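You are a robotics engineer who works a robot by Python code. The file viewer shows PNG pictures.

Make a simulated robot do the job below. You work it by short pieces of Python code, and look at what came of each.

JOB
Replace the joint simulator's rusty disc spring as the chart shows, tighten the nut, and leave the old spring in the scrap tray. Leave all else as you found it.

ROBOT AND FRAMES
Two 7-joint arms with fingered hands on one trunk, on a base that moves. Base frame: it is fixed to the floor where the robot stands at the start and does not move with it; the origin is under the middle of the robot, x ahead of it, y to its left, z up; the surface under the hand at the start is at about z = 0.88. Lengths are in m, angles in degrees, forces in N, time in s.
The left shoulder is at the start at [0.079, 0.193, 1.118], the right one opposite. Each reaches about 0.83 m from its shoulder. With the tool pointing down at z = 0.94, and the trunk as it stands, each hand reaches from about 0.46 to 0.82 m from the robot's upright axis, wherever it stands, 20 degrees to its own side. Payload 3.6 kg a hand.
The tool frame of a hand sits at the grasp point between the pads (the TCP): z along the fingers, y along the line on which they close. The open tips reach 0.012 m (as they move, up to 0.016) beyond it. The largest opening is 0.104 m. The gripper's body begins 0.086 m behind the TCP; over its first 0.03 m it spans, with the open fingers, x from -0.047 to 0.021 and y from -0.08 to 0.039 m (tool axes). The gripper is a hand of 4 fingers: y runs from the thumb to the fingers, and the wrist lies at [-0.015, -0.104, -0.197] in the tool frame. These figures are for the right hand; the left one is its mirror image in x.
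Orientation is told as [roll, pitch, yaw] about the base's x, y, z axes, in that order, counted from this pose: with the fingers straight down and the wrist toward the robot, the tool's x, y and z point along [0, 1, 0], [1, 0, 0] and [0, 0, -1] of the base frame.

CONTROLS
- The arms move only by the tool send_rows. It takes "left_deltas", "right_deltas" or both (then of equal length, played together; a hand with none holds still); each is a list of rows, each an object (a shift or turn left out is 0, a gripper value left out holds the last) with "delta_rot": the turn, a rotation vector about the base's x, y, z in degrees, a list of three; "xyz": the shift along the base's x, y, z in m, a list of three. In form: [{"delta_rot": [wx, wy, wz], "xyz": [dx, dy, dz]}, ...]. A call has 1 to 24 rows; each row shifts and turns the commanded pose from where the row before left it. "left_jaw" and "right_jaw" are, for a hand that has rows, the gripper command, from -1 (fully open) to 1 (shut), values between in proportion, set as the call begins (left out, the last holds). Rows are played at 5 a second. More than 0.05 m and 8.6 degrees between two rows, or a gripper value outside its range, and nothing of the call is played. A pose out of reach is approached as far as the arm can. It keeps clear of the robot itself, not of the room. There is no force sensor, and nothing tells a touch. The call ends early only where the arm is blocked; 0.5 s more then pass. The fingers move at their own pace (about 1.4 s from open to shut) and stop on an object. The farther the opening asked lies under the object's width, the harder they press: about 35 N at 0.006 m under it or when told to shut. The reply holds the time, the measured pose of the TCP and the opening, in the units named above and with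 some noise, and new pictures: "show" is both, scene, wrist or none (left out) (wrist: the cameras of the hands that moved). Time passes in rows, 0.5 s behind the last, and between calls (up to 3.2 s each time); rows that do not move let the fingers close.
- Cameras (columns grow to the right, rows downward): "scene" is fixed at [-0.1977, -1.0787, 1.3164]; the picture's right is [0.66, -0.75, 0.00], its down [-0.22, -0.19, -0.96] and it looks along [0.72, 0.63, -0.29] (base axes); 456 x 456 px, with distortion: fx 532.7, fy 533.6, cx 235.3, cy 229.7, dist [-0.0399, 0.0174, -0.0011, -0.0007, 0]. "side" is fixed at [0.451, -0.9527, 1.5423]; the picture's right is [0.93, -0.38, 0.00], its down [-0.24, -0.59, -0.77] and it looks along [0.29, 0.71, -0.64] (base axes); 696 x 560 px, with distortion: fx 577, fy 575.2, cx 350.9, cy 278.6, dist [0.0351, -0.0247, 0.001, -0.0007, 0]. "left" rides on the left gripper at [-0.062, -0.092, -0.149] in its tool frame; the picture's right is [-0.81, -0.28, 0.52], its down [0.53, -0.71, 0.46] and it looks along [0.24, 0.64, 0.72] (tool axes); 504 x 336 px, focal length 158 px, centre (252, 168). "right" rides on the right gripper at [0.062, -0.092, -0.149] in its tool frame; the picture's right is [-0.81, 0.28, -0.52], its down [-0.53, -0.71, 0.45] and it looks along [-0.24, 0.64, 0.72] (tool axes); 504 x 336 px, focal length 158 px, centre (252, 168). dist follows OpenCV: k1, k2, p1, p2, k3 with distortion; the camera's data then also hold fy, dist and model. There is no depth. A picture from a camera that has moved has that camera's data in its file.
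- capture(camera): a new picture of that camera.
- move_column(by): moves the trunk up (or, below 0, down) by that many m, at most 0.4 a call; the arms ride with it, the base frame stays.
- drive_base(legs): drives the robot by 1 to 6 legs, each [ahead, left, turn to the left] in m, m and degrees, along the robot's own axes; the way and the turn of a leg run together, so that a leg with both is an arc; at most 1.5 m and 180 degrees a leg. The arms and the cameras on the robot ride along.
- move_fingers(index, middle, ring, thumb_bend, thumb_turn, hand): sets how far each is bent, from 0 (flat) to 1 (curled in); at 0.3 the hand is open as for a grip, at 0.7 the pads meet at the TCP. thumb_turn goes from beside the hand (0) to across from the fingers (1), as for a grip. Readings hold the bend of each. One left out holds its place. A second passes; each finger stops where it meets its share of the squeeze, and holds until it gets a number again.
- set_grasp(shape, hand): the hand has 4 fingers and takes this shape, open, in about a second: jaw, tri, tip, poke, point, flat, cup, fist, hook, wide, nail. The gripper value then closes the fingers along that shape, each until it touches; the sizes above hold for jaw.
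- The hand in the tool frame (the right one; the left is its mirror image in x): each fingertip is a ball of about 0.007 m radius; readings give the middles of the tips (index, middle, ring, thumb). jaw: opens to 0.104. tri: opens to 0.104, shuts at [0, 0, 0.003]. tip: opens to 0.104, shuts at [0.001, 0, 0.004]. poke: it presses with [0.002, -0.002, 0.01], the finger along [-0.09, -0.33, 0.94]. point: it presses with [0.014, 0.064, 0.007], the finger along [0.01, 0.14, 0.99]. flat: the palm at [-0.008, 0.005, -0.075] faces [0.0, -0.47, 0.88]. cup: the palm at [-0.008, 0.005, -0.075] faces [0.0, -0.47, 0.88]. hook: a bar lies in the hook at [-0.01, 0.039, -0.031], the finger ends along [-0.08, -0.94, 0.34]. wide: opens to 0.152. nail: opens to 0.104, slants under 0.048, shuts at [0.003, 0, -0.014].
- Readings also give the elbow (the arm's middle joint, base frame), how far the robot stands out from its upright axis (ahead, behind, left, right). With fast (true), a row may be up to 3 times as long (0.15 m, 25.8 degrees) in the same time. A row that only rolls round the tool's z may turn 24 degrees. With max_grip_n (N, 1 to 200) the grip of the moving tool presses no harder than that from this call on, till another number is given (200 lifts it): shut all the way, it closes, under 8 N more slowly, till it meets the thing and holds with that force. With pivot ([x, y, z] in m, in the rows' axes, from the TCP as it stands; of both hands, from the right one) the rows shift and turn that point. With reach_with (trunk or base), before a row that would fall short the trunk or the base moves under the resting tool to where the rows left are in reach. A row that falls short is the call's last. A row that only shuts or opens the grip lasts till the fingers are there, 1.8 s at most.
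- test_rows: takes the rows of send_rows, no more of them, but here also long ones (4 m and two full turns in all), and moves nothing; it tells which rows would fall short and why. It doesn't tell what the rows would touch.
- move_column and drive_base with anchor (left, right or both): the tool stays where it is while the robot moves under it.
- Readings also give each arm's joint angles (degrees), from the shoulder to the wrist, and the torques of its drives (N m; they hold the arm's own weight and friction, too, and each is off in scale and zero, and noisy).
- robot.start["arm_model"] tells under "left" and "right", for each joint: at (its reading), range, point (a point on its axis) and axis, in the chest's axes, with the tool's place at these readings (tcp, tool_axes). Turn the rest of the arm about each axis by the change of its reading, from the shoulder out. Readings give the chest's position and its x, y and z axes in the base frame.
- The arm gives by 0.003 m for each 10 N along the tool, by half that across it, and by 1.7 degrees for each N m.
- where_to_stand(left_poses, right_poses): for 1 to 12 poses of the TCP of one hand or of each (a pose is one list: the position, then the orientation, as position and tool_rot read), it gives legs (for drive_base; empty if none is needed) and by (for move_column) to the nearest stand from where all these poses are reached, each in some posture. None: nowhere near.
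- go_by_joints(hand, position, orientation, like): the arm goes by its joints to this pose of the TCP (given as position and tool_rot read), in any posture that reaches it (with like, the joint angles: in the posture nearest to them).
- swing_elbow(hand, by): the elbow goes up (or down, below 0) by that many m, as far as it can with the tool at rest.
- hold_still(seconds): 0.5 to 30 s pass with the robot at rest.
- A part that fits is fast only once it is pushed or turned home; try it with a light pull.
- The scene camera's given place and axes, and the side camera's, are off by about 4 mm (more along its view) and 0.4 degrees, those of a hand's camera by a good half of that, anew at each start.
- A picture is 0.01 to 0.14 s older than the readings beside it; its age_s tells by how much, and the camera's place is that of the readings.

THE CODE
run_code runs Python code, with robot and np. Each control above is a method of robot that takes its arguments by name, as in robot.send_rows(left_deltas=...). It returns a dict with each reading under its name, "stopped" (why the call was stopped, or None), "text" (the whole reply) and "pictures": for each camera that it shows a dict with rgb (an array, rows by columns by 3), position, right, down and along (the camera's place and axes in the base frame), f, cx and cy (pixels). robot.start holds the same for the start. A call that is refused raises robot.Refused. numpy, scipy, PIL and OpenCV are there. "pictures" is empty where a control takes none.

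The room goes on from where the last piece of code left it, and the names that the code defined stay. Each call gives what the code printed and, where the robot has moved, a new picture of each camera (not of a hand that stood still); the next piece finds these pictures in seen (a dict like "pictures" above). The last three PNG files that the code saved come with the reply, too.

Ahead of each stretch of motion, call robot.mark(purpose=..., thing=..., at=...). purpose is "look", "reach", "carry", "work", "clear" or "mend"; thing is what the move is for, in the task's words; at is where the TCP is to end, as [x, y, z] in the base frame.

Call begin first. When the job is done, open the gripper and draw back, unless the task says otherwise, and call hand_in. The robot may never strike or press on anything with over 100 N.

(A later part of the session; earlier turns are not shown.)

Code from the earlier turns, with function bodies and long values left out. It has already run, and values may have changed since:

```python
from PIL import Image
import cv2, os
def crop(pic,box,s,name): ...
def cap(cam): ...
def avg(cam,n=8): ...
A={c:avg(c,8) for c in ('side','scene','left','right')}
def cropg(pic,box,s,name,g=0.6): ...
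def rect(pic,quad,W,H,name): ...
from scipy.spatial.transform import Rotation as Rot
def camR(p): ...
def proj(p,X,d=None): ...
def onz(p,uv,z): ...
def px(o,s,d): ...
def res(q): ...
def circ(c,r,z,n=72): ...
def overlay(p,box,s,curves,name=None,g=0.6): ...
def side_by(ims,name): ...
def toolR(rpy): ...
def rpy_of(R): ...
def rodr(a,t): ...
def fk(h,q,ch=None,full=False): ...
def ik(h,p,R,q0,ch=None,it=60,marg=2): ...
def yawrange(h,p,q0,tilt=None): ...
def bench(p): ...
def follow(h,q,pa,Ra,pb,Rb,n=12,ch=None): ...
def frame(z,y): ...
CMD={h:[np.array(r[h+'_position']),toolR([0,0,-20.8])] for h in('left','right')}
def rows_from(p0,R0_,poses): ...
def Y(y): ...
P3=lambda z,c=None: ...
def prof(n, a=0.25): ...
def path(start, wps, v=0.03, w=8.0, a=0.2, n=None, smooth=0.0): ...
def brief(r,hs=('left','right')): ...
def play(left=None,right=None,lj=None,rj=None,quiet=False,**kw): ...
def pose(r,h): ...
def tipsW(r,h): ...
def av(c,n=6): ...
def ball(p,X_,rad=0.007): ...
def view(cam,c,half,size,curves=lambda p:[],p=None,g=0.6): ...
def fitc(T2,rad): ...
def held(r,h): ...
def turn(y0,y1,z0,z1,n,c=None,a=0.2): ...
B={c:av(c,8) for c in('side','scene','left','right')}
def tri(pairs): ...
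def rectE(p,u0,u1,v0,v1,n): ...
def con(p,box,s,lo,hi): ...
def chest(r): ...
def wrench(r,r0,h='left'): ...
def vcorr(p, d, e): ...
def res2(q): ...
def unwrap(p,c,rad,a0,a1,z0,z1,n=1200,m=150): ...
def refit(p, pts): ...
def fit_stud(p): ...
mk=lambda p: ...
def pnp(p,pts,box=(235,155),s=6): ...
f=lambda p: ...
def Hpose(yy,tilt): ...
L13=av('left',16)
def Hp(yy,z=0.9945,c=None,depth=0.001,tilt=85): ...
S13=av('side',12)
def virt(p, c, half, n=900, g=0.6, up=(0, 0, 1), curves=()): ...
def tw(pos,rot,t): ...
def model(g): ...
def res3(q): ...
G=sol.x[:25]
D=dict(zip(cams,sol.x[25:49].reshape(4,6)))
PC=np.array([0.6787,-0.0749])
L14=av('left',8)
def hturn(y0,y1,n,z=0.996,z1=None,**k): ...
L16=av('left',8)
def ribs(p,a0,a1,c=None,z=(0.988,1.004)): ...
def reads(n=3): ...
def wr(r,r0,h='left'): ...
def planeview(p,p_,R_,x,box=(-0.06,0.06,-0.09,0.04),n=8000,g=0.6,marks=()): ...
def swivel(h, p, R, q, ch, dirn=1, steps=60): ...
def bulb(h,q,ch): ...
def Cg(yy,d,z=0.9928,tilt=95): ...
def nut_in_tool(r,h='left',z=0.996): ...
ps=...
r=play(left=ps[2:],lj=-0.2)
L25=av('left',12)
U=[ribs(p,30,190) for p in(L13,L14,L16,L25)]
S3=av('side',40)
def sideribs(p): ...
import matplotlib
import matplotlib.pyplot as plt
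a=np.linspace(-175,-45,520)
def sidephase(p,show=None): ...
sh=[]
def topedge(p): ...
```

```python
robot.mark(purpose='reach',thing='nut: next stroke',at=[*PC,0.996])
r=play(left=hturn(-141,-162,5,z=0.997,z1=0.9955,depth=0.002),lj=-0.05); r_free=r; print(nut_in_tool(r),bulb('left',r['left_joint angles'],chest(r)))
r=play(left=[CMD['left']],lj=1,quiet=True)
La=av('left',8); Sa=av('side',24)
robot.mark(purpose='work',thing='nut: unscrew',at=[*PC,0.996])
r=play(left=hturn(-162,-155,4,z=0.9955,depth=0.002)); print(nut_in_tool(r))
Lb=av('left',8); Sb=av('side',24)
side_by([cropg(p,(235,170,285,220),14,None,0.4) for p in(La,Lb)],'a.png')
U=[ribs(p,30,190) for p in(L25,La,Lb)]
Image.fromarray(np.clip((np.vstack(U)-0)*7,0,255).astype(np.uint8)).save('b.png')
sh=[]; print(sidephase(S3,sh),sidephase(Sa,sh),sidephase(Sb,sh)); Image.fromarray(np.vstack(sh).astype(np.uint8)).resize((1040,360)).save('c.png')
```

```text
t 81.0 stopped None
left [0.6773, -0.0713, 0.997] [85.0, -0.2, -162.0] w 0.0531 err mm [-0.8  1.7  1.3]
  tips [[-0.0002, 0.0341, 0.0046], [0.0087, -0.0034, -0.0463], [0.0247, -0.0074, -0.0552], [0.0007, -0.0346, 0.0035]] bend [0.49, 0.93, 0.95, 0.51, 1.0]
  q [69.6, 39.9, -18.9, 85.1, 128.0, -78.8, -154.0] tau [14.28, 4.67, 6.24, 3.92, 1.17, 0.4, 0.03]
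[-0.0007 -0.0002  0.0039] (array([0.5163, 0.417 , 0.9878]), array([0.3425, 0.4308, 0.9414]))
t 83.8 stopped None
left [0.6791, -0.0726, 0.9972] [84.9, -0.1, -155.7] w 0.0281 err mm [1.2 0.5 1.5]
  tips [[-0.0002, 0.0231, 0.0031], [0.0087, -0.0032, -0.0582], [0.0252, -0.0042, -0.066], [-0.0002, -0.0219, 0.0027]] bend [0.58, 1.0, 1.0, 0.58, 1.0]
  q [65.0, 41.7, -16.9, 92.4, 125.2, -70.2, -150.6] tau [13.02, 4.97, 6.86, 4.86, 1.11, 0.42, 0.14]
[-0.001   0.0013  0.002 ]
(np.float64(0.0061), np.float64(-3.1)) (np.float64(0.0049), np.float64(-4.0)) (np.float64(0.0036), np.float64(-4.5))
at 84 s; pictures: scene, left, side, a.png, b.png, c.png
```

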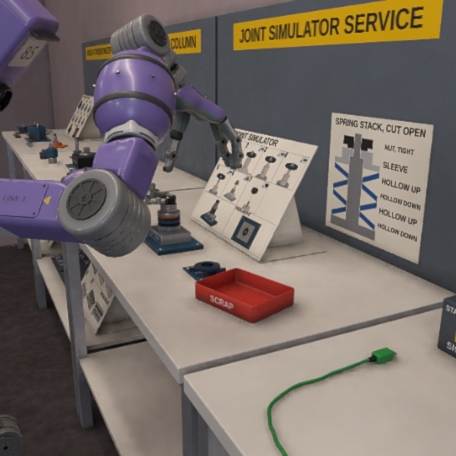

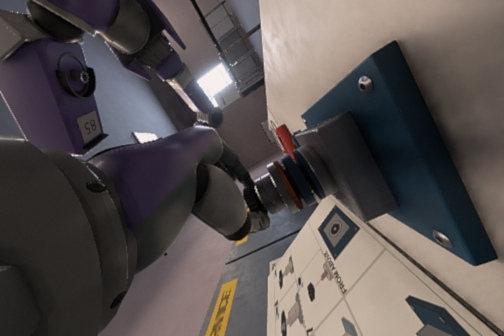

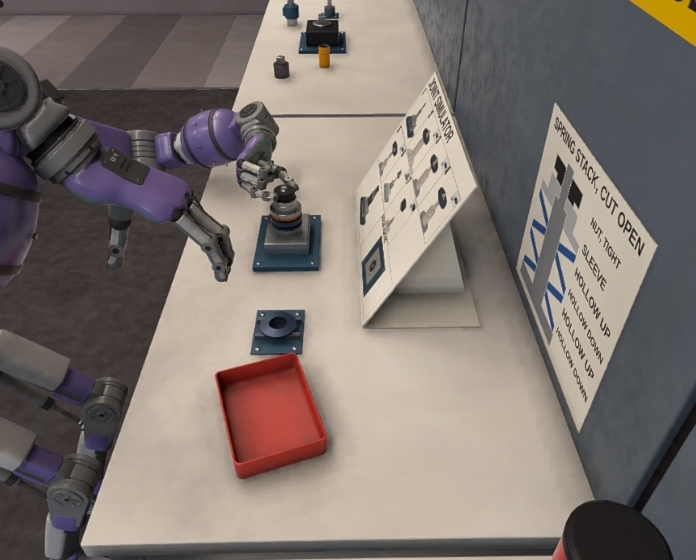

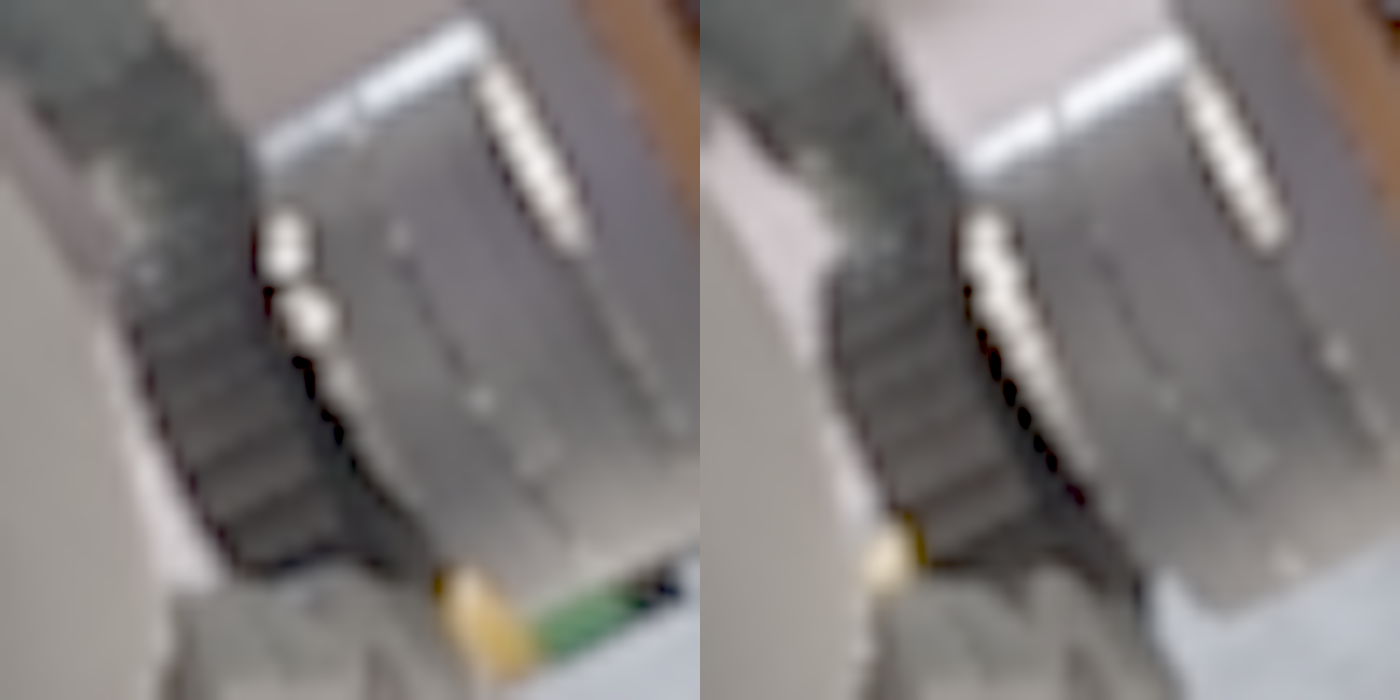

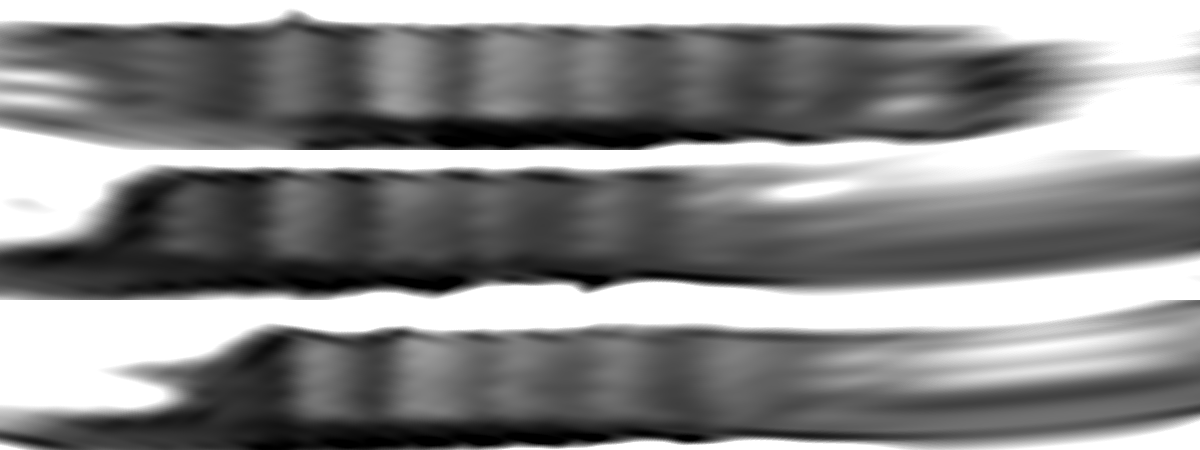

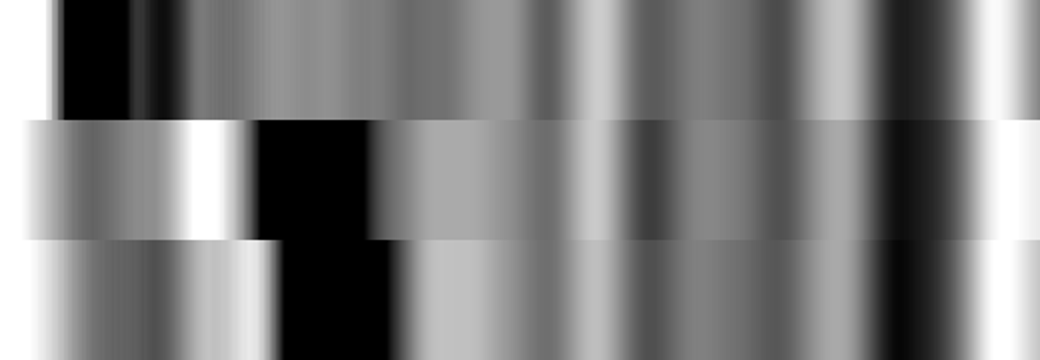

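```python
robot.mark(purpose='reach',thing='nut: caged grip for the next stroke',at=[*PC,0.994])
def Cg(yy,d,z=0.993,tilt=91): return Hp(yy,z,depth=-d,tilt=tilt)
ps=[CMD['left']]*2+path(CMD['left'],[Cg(-180,0.007,0.9925)],v=0.006,w=5)
t=robot.test_rows(left_deltas=rows_from(*CMD['left'],ps+[Cg(y,0.03) for y in range(-180,-139,5)])); print(t['text'])
r=play(left=ps,lj=-0.1); r_free=r; print(nut_in_tool(r),bulb('left',r['left_joint angles'],chest(r)))
```

```text
every row is in reach
left fingertips at the last pose, as now bent (base frame): [[0.683, -0.115, 0.994], [0.663, -0.051, 1.002], [0.659, -0.044, 1.018], [0.717, -0.086, 0.994]]
t 87.2 stopped None
left [0.68, -0.0813, 0.9936] [90.8, -0.2, 180.0] w 0.0568 err mm [1.3 0.6 1. ]
  tips [[-0.0001, 0.0352, 0.0037], [0.0091, -0.0036, -0.0485], [0.0252, -0.0066, -0.0561], [0.0003, -0.0369, 0.0033]] bend [0.47, 0.93, 0.95, 0.49, 1.0]
  q [82.7, 29.4, -22.7, 58.1, 130.9, -104.1, -167.1] tau [16.92, 1.53, 4.57, 5.78, 1.18, 0.47, 0.06]
[ 0.0025  0.0013 -0.0064] (array([0.5817, 0.3961, 0.9808]), array([0.4026, 0.382 , 0.9645]))
at 87 s; pictures: scene, left, side
```

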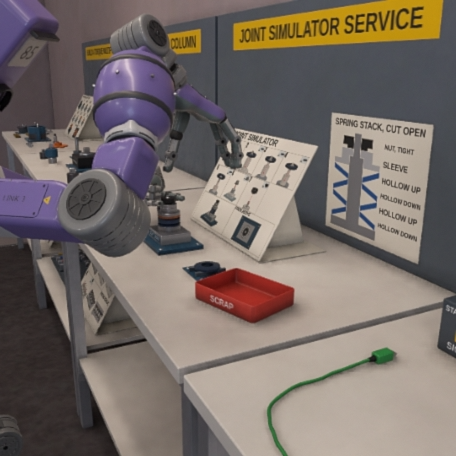

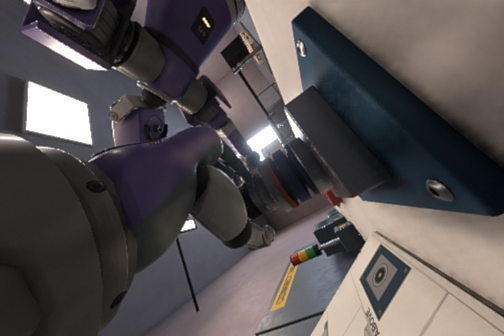

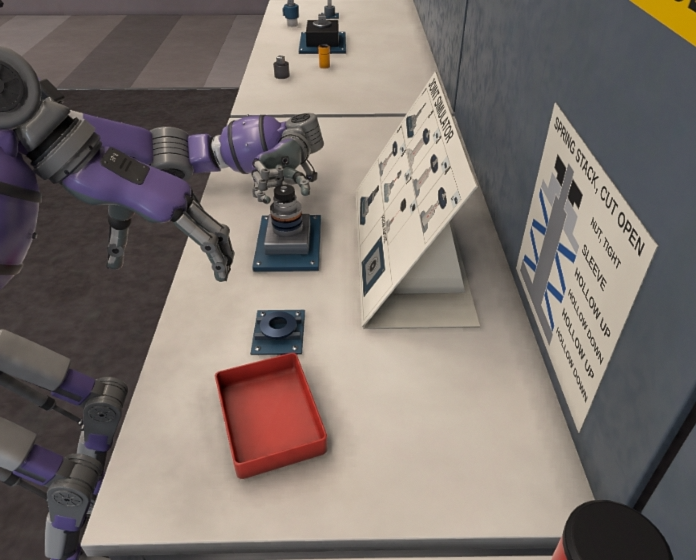

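```python
ps=[Cg(-180,d,0.9925) for d in(0.008,0.010,0.012,0.014,0.016,0.017,0.017)]+[Cg(-180,0.021,0.991),Cg(-180,0.025,0.990),Cg(-180,0.029,0.989)]
r=play(left=ps,lj=1); wr(r,r_free); print(nut_in_tool(r),bulb('left',r['left_joint angles'],chest(r)))
Sa=av('side',30)
robot.mark(purpose='work',thing='nut: unscrew',at=[*PC,0.994])
r=play(left=[Cg(-180+7*t,0.029,0.989) for t in prof(3,.3)]); wr(r,r_free); print(nut_in_tool(r),bulb('left',r['left_joint angles'],chest(r)))
Sb=av('side',30)
sh=[]; print(sidephase(S3,sh),sidephase(Sa,sh),sidephase(Sb,sh)); Image.fromarray(np.vstack(sh).astype(np.uint8)).resize((1040,360)).save('c.png')
side_by([view('side',P3(1.0),.06,700,p=Sb),view('scene',P3(1.0),.05,700)],'b.png')
```

```text
t 90.9 stopped None
left [0.6796, -0.091, 0.9939] [91.2, 0.0, -179.8] w 0.0235 err mm [ 0.9 12.9  4.4]
  tips [[-0.0005, 0.0148, 0.0015], [0.0073, -0.0005, -0.0601], [0.0254, -0.0054, -0.0664], [-0.0014, -0.0183, 0.002]] bend [0.66, 1.0, 1.0, 0.59, 1.0]
  q [83.2, 27.8, -22.8, 57.4, 129.8, -103.3, -167.4] tau [14.23, -5.24, -1.18, 4.93, -2.03, 2.53, 0.09]
dtau [-2.69 -6.77 -5.75 -0.85 -3.21  2.06  0.03] F [ 10.6 -21.8 -11.4] M [ 0.14 -0.23 -1.6 ] sd Mz 0.68
[ 0.0024  0.0008 -0.0161] (array([0.5826, 0.3878, 0.9809]), array([0.4033, 0.3761, 0.9648]))
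t 91.9 stopped None
left [0.6782, -0.0911, 0.9943] [91.6, 0.2, -173.7] w 0.0227 err mm [-4.  12.6  4.8]
  tips [[-0.0018, 0.0128, 0.0027], [0.0088, -0.0008, -0.0615], [0.0254, -0.0054, -0.0664], [-0.0006, -0.0182, 0.0019]] bend [0.68, 1.0, 1.0, 0.59, 1.0]
  q [78.1, 31.2, -22.1, 66.8, 130.9, -94.0, -165.6] tau [14.3, -4.17, -0.15, 3.2, -2.29, 3.03, 0.06]
dtau [-2.62 -5.7  -4.72 -2.58 -3.47  2.56  0.  ] F [ 16.  -21.2 -11.6] M [ 0.07 -0.16 -1.69] sd Mz 0.62
[ 0.0021 -0.0023 -0.016 ] (array([0.561 , 0.3948, 0.9758]), array([0.3824, 0.3922, 0.9506]))
(np.float64(0.0061), np.float64(-3.1)) (np.float64(0.0209), np.float64(-5.2)) (np.float64(0.0092), np.float64(2.7))
at 92 s; pictures: scene, left, side, c.png, b.png
```

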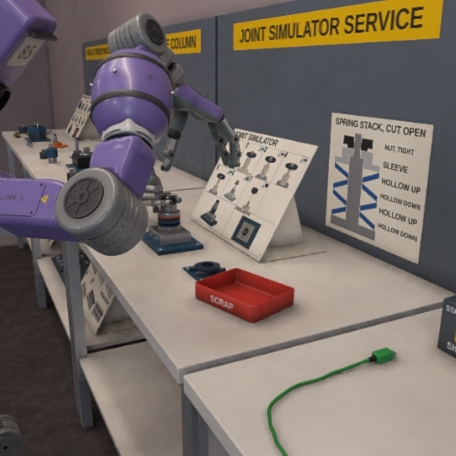

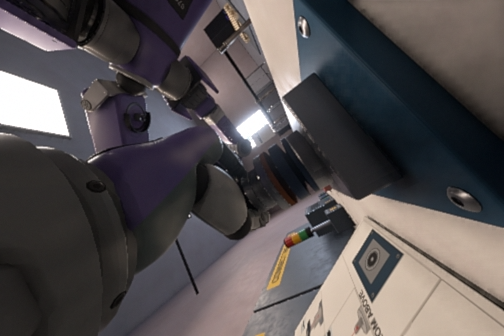

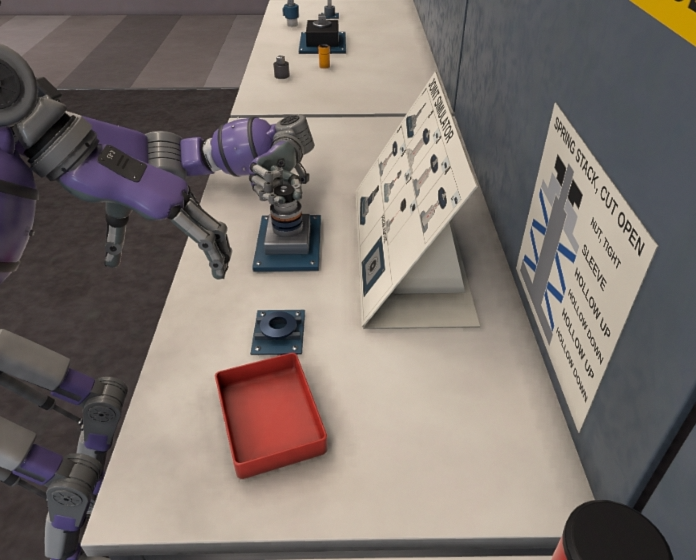

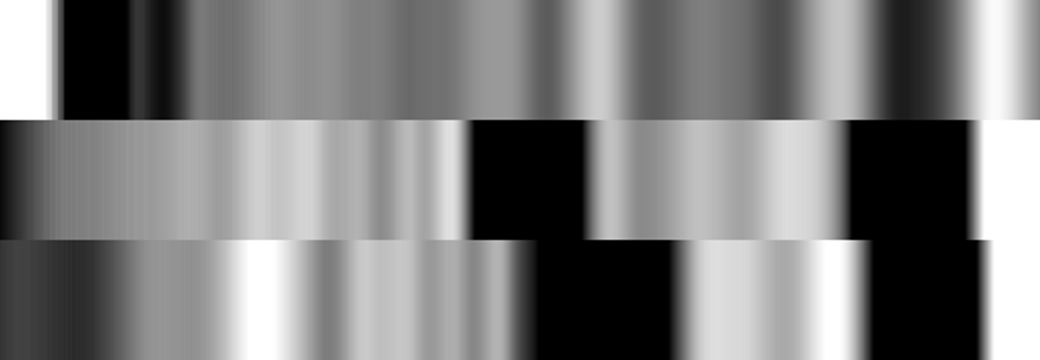

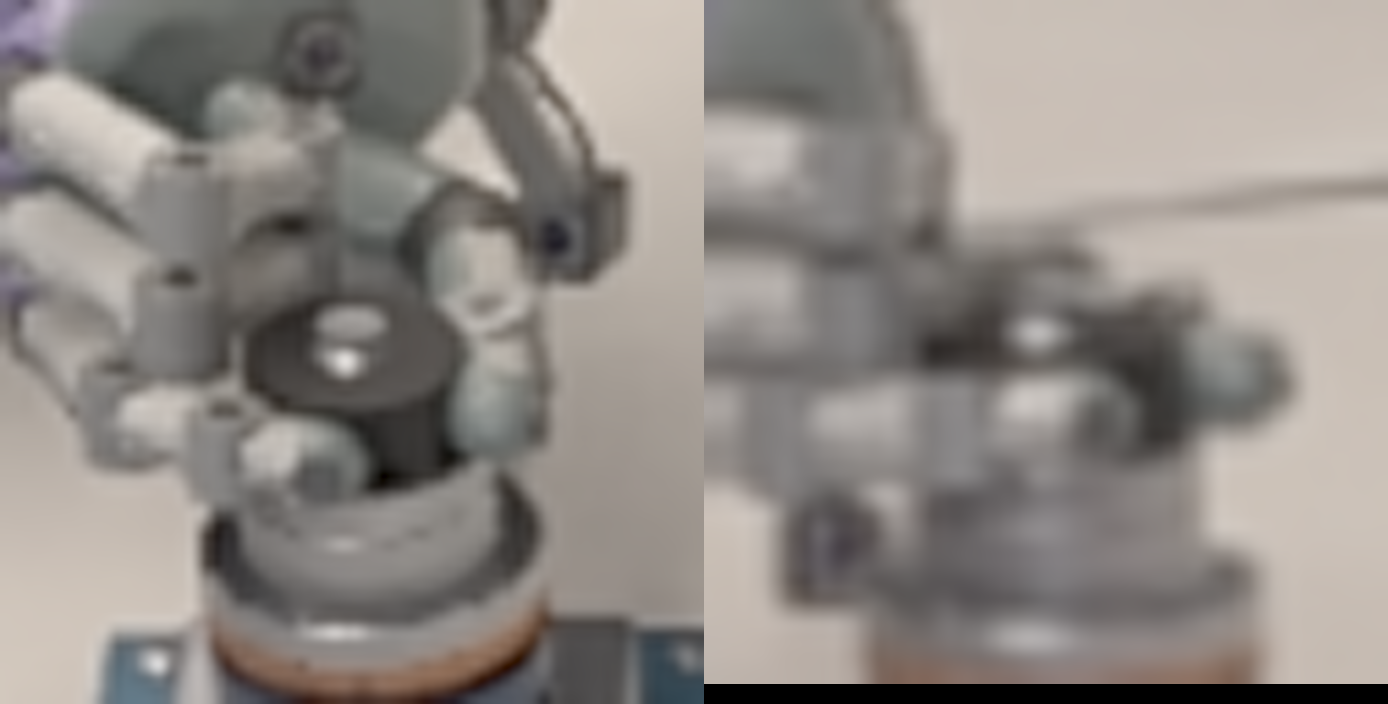

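```python
r=play(left=[Cg(-173+33*t,0.030,0.9895) for t in prof(10,.25)]); wr(r,r_free); print(nut_in_tool(r),bulb('left',r['left_joint angles'],chest(r)))
robot.mark(purpose='reach',thing='nut: next stroke',at=[*PC,0.996])
r=play(left=[Cg(-140,0.024,0.992),Cg(-140,0.018,0.9945)],quiet=True)
ps=[Cg(-140,0.014,0.996),Cg(-140,0.009,0.997,89),Cg(-141,0.004,0.997,87)]+hturn(-141,-162,5,z=0.997,z1=0.9955,depth=0.002)
r=play(left=ps,lj=-0.05); r_free=r; print(nut_in_tool(r),bulb('left',r['left_joint angles'],chest(r)))
S4=av('side',40); L26=av('left',10)
sh=[]; print(sidephase(S13,sh),sidephase(S3,sh),sidephase(S4,sh)); Image.fromarray(np.vstack(sh).astype(np.uint8)).resize((1040,360)).save('c.png')
for nm,p in(('S13',S13),('S3',S3),('now',S4)): print(nm,topedge(p))
side_by([virt(p,P3(0.985,G),0.03,480) for p in(L14,L25,L26)],'b.png')
side_by([cropg(p,(268,180,306,220),12,None) for p in(S13,S3,S4)],'a.png')
```

```text
t 94.0 stopped None
left [0.6876, -0.0894, 0.9949] [91.7, 0.3, -140.7] w 0.0219 err mm [-10.4   8.5   4.9]
  tips [[-0.0014, 0.0117, 0.0016], [0.0091, -0.0014, -0.0624], [0.0254, -0.0054, -0.0664], [-0.0006, -0.0182, 0.0019]] bend [0.7, 1.0, 1.0, 0.58, 1.0]
  q [55.9, 40.0, -14.9, 103.3, 116.6, -49.1, -150.2] tau [12.83, 1.89, 4.38, -5.0, -2.25, 2.5, 0.05]
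dtau [ -4.09   0.36  -0.19 -10.78  -3.43   2.03  -0.01] F [ 29.5  -8.  -13.8] M [-0.11 -0.13 -2.02] sd Mz 0.41
[ 0.0016 -0.0023 -0.0168] (array([0.4584, 0.3904, 0.9591]), array([0.2914, 0.4326, 0.9054]))
t 96.9 stopped None
left [0.6794, -0.0719, 0.9979] [85.1, -0.2, -161.8] w 0.0547 err mm [1.3 1.1 2.2]
  tips [[-0.0002, 0.035, 0.0041], [0.0087, -0.0033, -0.0466], [0.0254, -0.0068, -0.0559], [-0.0001, -0.0352, 0.0024]] bend [0.49, 0.93, 0.95, 0.5, 1.0]
  q [69.7, 40.2, -19.2, 85.2, 128.2, -78.4, -154.2] tau [14.52, 4.87, 6.5, 4.57, 1.04, 0.5, 0.12]
[-0.0017  0.0016  0.0028] (array([0.5149, 0.4167, 0.9876]), array([0.3411, 0.4309, 0.9415]))
(np.float64(0.0077), np.float64(2.7)) (np.float64(0.0061), np.float64(-3.1)) (np.float64(0.0086), np.float64(6.4))
S13 [186.21 185.86 185.3  184.84]
S3 [186.26 185.73 185.35 184.74]
now [185.97 185.61 185.28 184.53]
at 97 s; pictures: scene, right, left, side, c.png, b.png, a.png
```

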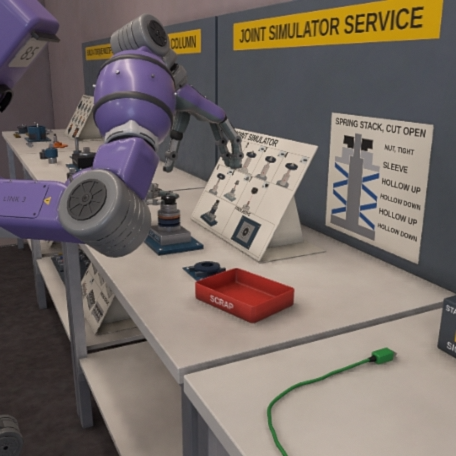

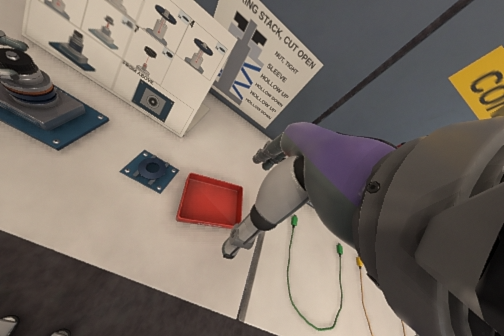

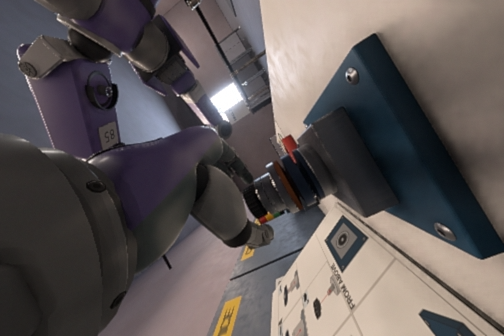

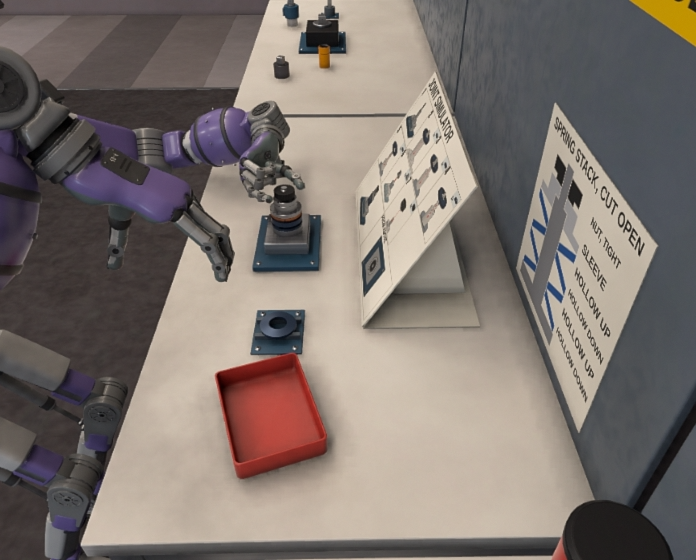

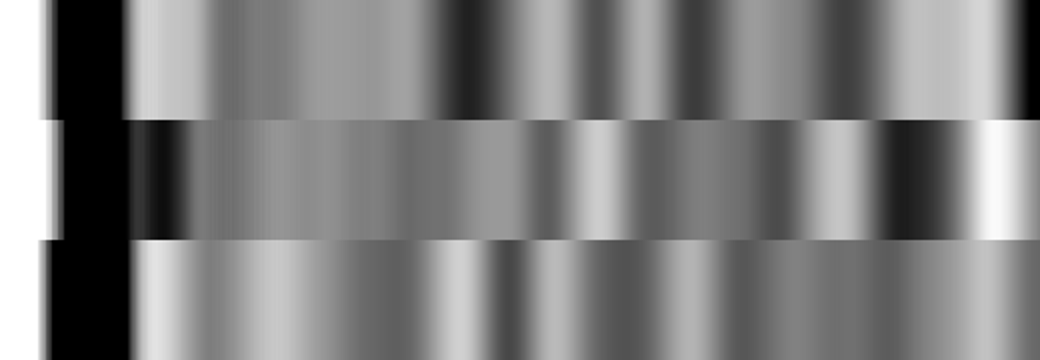

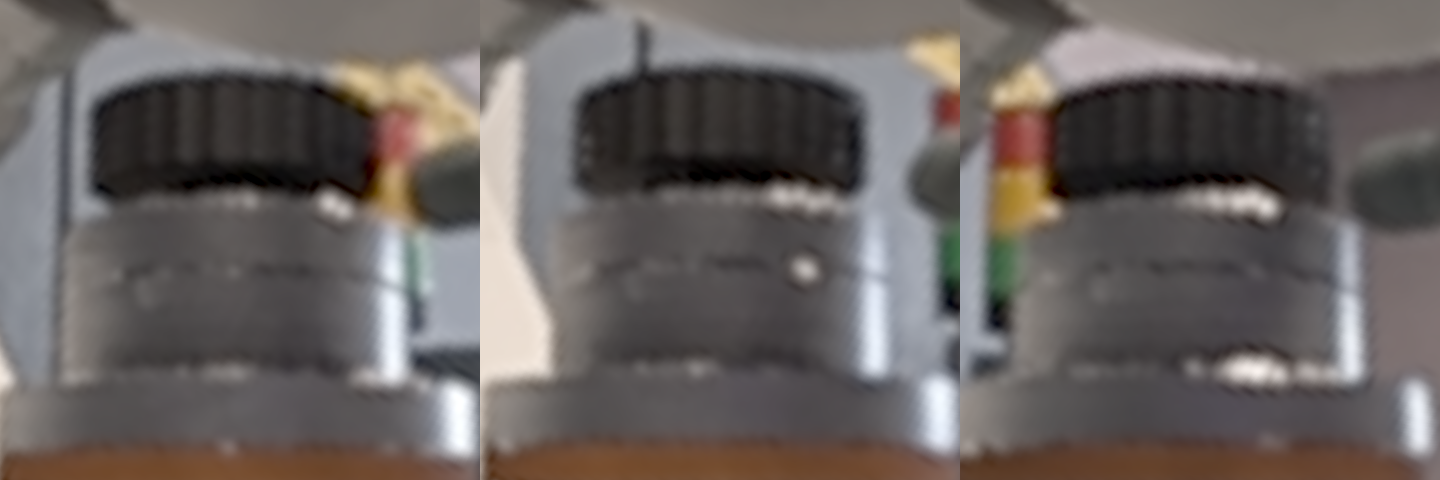

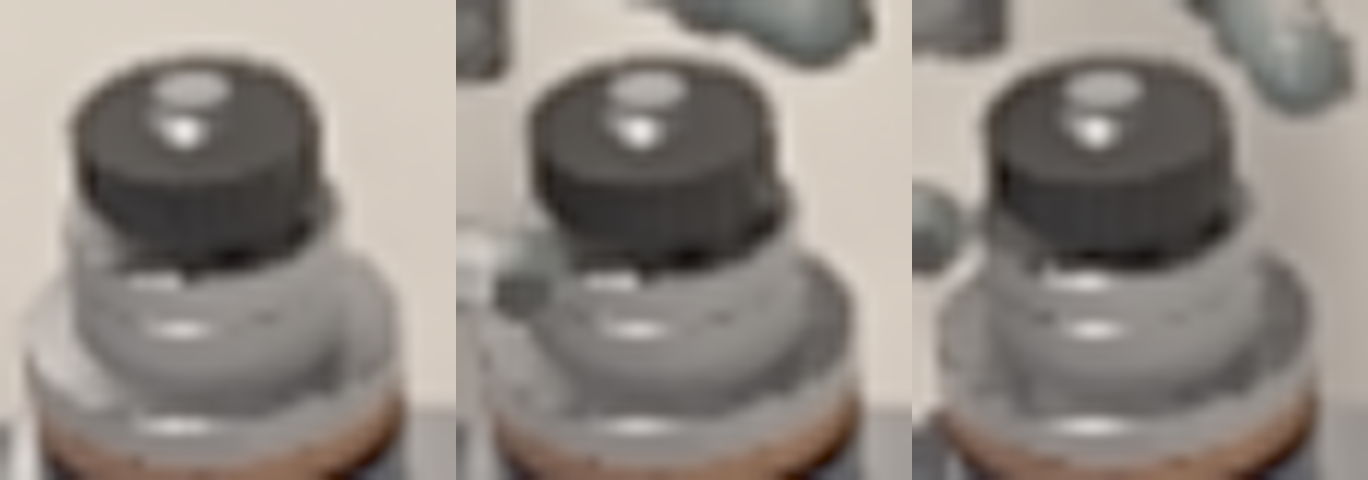

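```python
r=play(left=[Hp(-162,0.995,depth=0.002)],lj=1,quiet=True)
Sa=av('side',30)
robot.mark(purpose='work',thing='nut: unscrew',at=[*PC,0.996])
r=play(left=hturn(-162,-155,4,z=0.995,depth=0.002)); print(nut_in_tool(r))
Sb=av('side',30)
sh=[]; print(sidephase(S4,sh),sidephase(Sa,sh),sidephase(Sb,sh)); Image.fromarray(np.vstack(sh).astype(np.uint8)).resize((1040,360)).save('c.png')
```

```text
t 100.1 stopped None
left [0.6804, -0.0732, 0.9956] [85.0, 0.2, -155.1] w 0.0277 err mm [ 2.5 -0.1  0.4]
  tips [[0.0002, 0.0227, 0.0045], [0.008, -0.0018, -0.0584], [0.0245, -0.0043, -0.066], [0.0001, -0.0222, 0.002]] bend [0.57, 1.0, 1.0, 0.57, 1.0]
  q [64.8, 42.1, -17.1, 92.9, 125.2, -69.3, -150.8] tau [12.72, 3.9, 6.33, 5.78, 1.34, 0.21, 0.05]
[0.0005 0.0023 0.0008]
(np.float64(0.0086), np.float64(6.4)) (np.float64(0.0098), np.float64(5.9)) (np.float64(0.0027), np.float64(4.6))
at 100 s; pictures: scene, left, side, c.png
```

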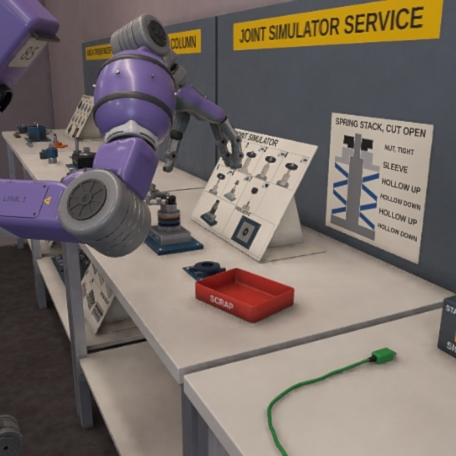

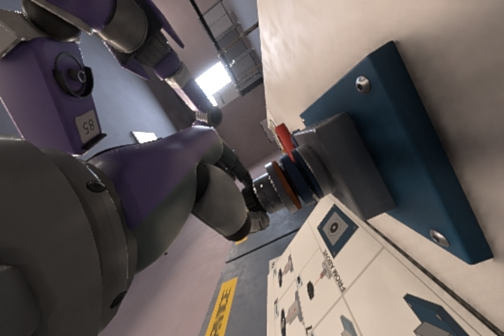

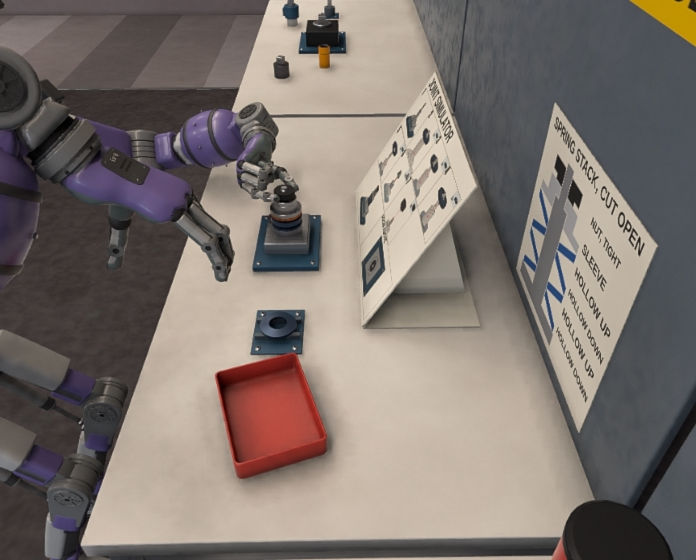

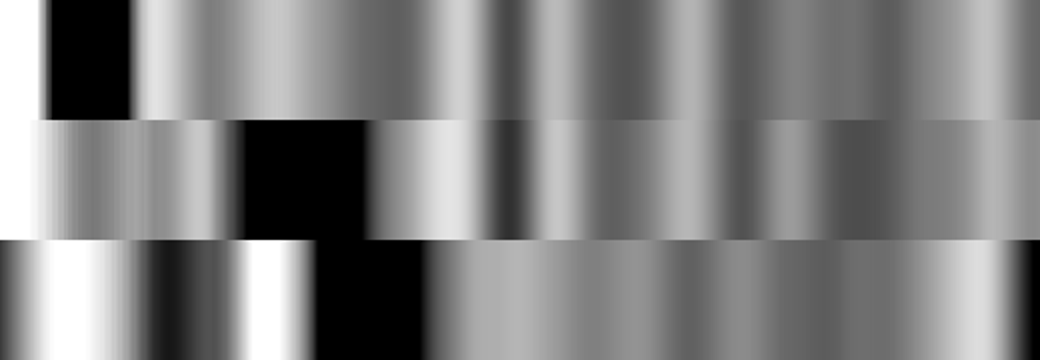

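```python
r=play(left=hturn(-155,-140,5,z=0.995,depth=0.002),quiet=True); print(nut_in_tool(r))
robot.mark(purpose='reach',thing='nut: next stroke',at=[*PC,0.996])
r=play(left=[CMD['left']]*2+hturn(-140,-180,7,z=0.9955,depth=0.003),lj=-0.05,quiet=True); print(nut_in_tool(r))
S5=av('side',30); print(topedge(S5),sidephase(S5))
r=play(left=[CMD['left']],lj=1,quiet=True); La=av('left',8)
robot.mark(purpose='work',thing='nut: unscrew',at=[*PC,0.996])
r=play(left=hturn(-180,-140,10,z=0.9955,z1=0.996,depth=0.003)); print(nut_in_tool(r),bulb('left',r['left_joint angles'],chest(r)))
Lb=av('left',8)
side_by([cropg(p,(235,170,285,220),14,None,0.4) for p in(La,Lb)],'a.png')
```

```text
[0.001  0.0014 0.0022]
[0.001  0.001  0.0034]
[187.35 186.7  185.31 184.32] (np.float64(0.0079), np.float64(2.0))
t 109.0 stopped None
left [0.6781, -0.0722, 0.9958] [84.8, 0.1, -139.9] w 0.0286 err mm [ 1.3  0.4 -0.5]
  tips [[0.0, 0.0235, 0.0042], [0.0085, -0.0031, -0.0584], [0.0242, -0.0058, -0.0655], [0.0002, -0.0224, 0.0025]] bend [0.57, 1.0, 1.0, 0.57, 1.0]
  q [55.9, 48.0, -16.3, 108.7, 116.2, -46.9, -140.1] tau [11.38, 4.27, 6.69, 5.4, 1.16, 0.43, 0.02]
[0.0004 0.0013 0.0024] (array([0.4458, 0.4089, 0.9861]), array([0.2824, 0.463 , 0.932 ]))
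at 109 s; pictures: scene, left, side, a.png
```

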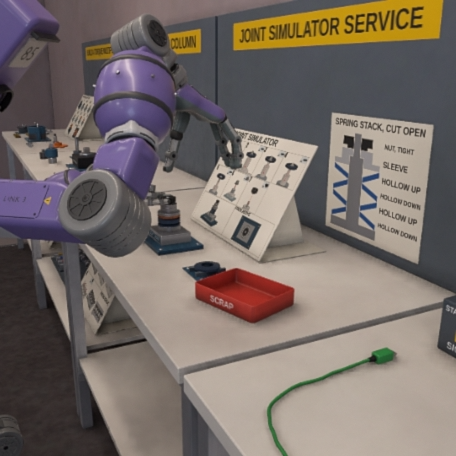

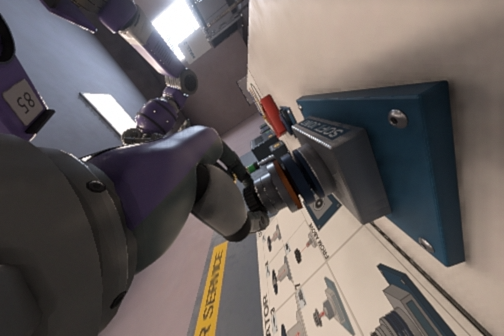

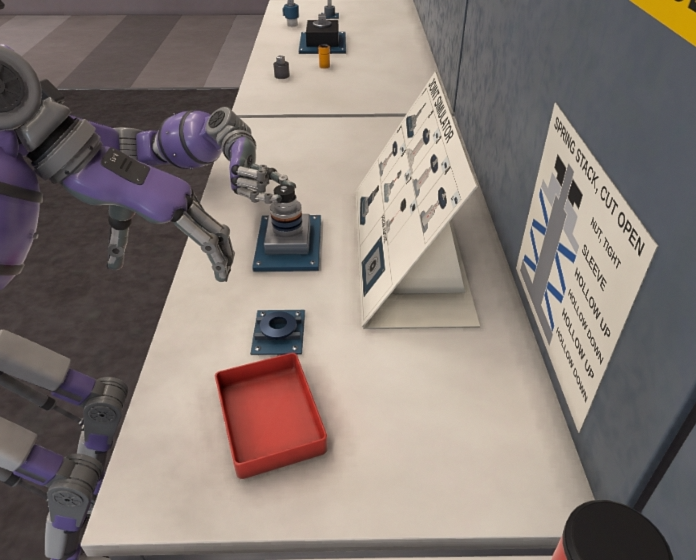

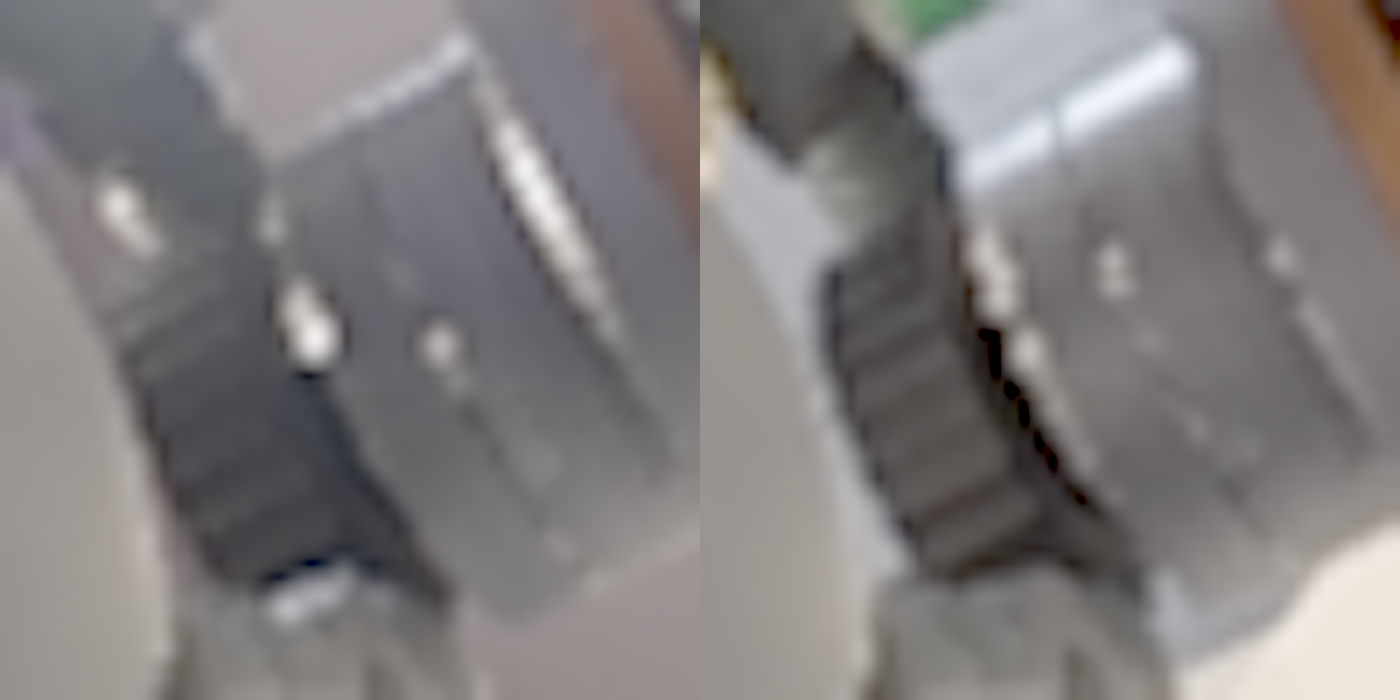

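```python
robot.mark(purpose='reach',thing='nut: grip from above for long strokes',at=[*PC,0.9995])
pn=P3(0.9965); Rs=CMD['left'][1]; Re=Y(-135); rv=Rot.from_matrix(Re@Rs.T).as_rotvec(); ps=[CMD['left']]*2
for t in prof(14,0.2):
    R_=Rot.from_rotvec(rv*t).as_matrix()@Rs; ps.append((pn-(0.003+0.045*t)*R_[:,2],R_))
r=play(left=ps,lj=-0.15,quiet=True)
r=robot.set_grasp(shape='tri',hand='left'); brief(r,['left'])
# the commanded pose as the robot has it
CMD['left'][0]=CMD['left'][0]+0.5*(np.array(r['left_position'])-CMD['left'][0])
S6=av('side',30); C6=av('scene',20); print(topedge(S6))
r=play(left=path(CMD['left'],[(P3(0.9995),Y(-135))],v=0.012),lj=0.0)
side_by([cropg(p,(268,180,306,220),12,None) for p in(S13,S4,S6)],'a.png')
```

```text
t 114.9 stopped None
left [0.6798, -0.0746, 1.0449] [-0.2, -0.2, -135.2] w 0.1022 err mm [1.1 0.3 0.4]
  tips [[-0.0081, 0.055, 0.0035], [0.0095, 0.0563, 0.0045], [0.0252, -0.0075, -0.0563], [-0.0001, -0.0599, 0.0029]] bend [0.32, 0.33, 0.95, 0.33, 0.97]
  q [123.1, 25.7, -62.1, 53.3, 112.6, -108.5, -75.2] tau [19.42, -0.77, 6.83, 0.39, 0.79, 0.15, 0.05]
[186.06 185.51 185.32 184.68]
t 116.4 stopped None
left [0.6782, -0.075, 0.9995] [-0.2, -0.2, -135.2] w 0.049 err mm [-0.5 -0.1  0. ]
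  tips [[-0.0077, 0.0297, 0.0043], [0.0087, 0.0307, 0.0035], [0.0252, -0.0075, -0.0563], [0.0, -0.0314, 0.0026]] bend [0.52, 0.52, 0.96, 0.51, 1.0]
  q [117.5, 27.7, -61.8, 58.2, 110.8, -104.6, -76.0] tau [19.17, -0.51, 7.21, 1.4, 0.77, 0.17, 0.03]
at 116 s; pictures: scene, left, side, a.png
```

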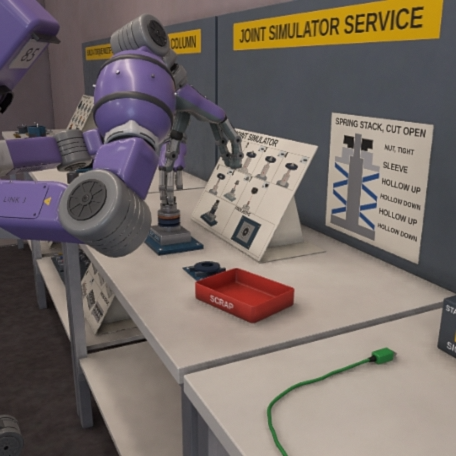

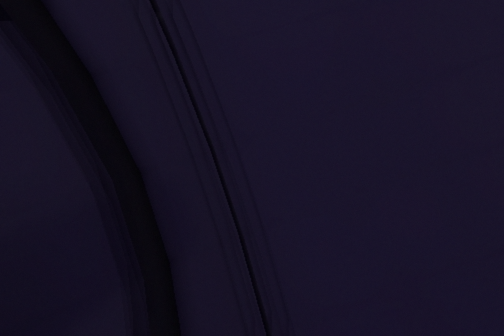

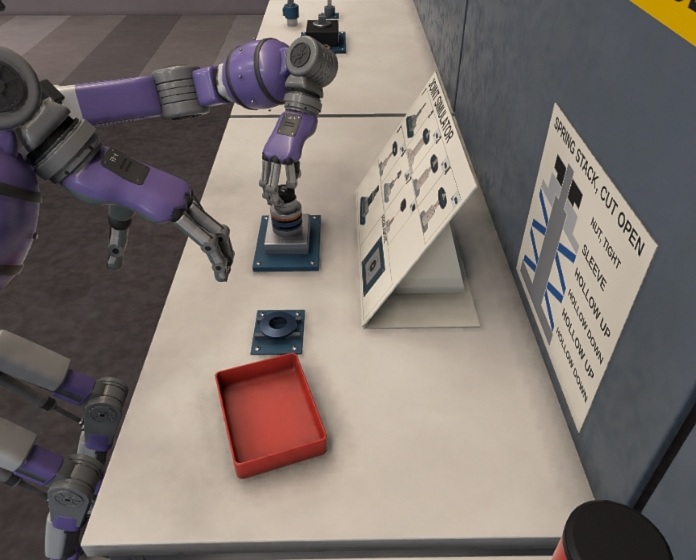

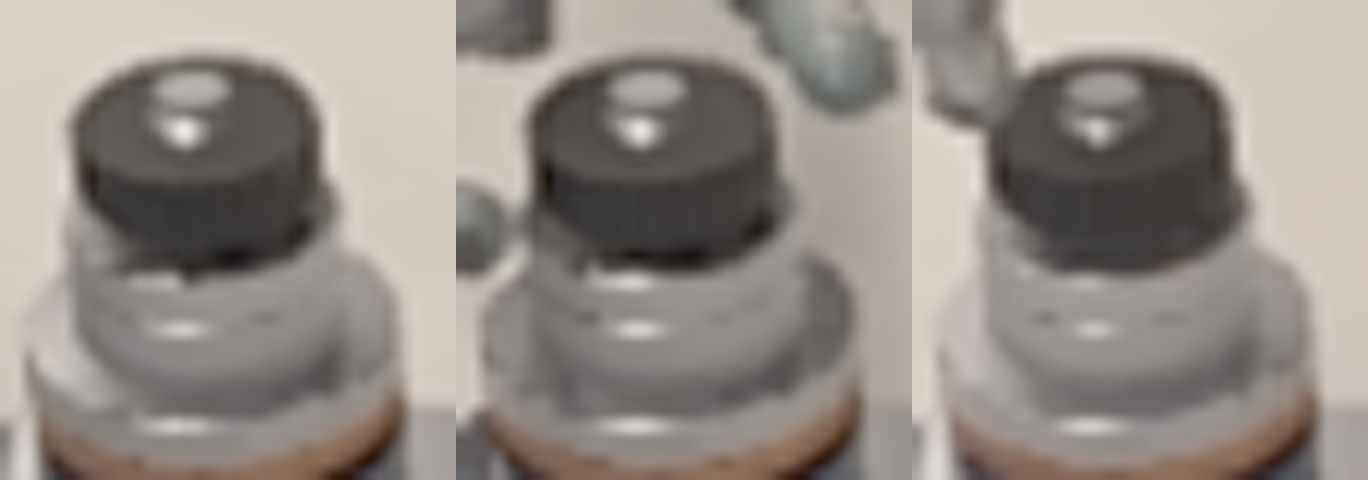

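```python
TURN=[121.]
def stroke(y0,y1,z0,z1,n=17,grip=16,wait=4):
    r=play(left=[(P3(z0),Y(y0))]*wait+turn(y0,y1,z0,z1,n),lj=1,max_grip_n=grip,quiet=True); TURN[0]+=y1-y0
    print('t',r['clock'],r['stopped'],'err',((np.array(r['left_position'])-CMD['left'][0])*1000).round(1),r['left_tool_rot'],'w',r['left_width'],[r['left_fingertips'][i] for i in(0,1,3)],'tau7',r['left_joint torques'][6]); return r
def back(y0,y1,z0,z1,n=13,wait=2):
    return play(left=[CMD['left']]*wait+turn(y0,y1,z0,z1,n),lj=0.0,quiet=True)
robot.mark(purpose='work',thing='nut: unscrew',at=[*PC,1.0005])
r=stroke(-135,65,0.9995,1.0005); held(r,'left'); print(r['left_joint angles'],r['chest position'])
Ls=av('left',8)
side_by([cropg(Ls,(235,175,295,235),10,None,0.5),view('side',P3(1.0),.04,500),view('scene',P3(1.0),.04,500)],'a.png')
```

```text
t 122.1 None err [-0.5 -1.5  0.6] [-0.2, 0.0, 64.9] w 0.0309 [[-0.0096, 0.0212, 0.0038], [0.0093, 0.0214, 0.0022], [-0.0013, -0.0235, 0.0033]] tau7 0.09
centre in tool [ 0.0001 -0.0001  0.0032] radius 0.0234 world [ 0.6781 -0.0765  0.9979]
[141.0, 17.1, -104.6, 78.8, 86.8, -115.0, 140.1] [0.1613, -0.0168, 1.1271]
at 122 s; pictures: scene, left, side, a.png
```

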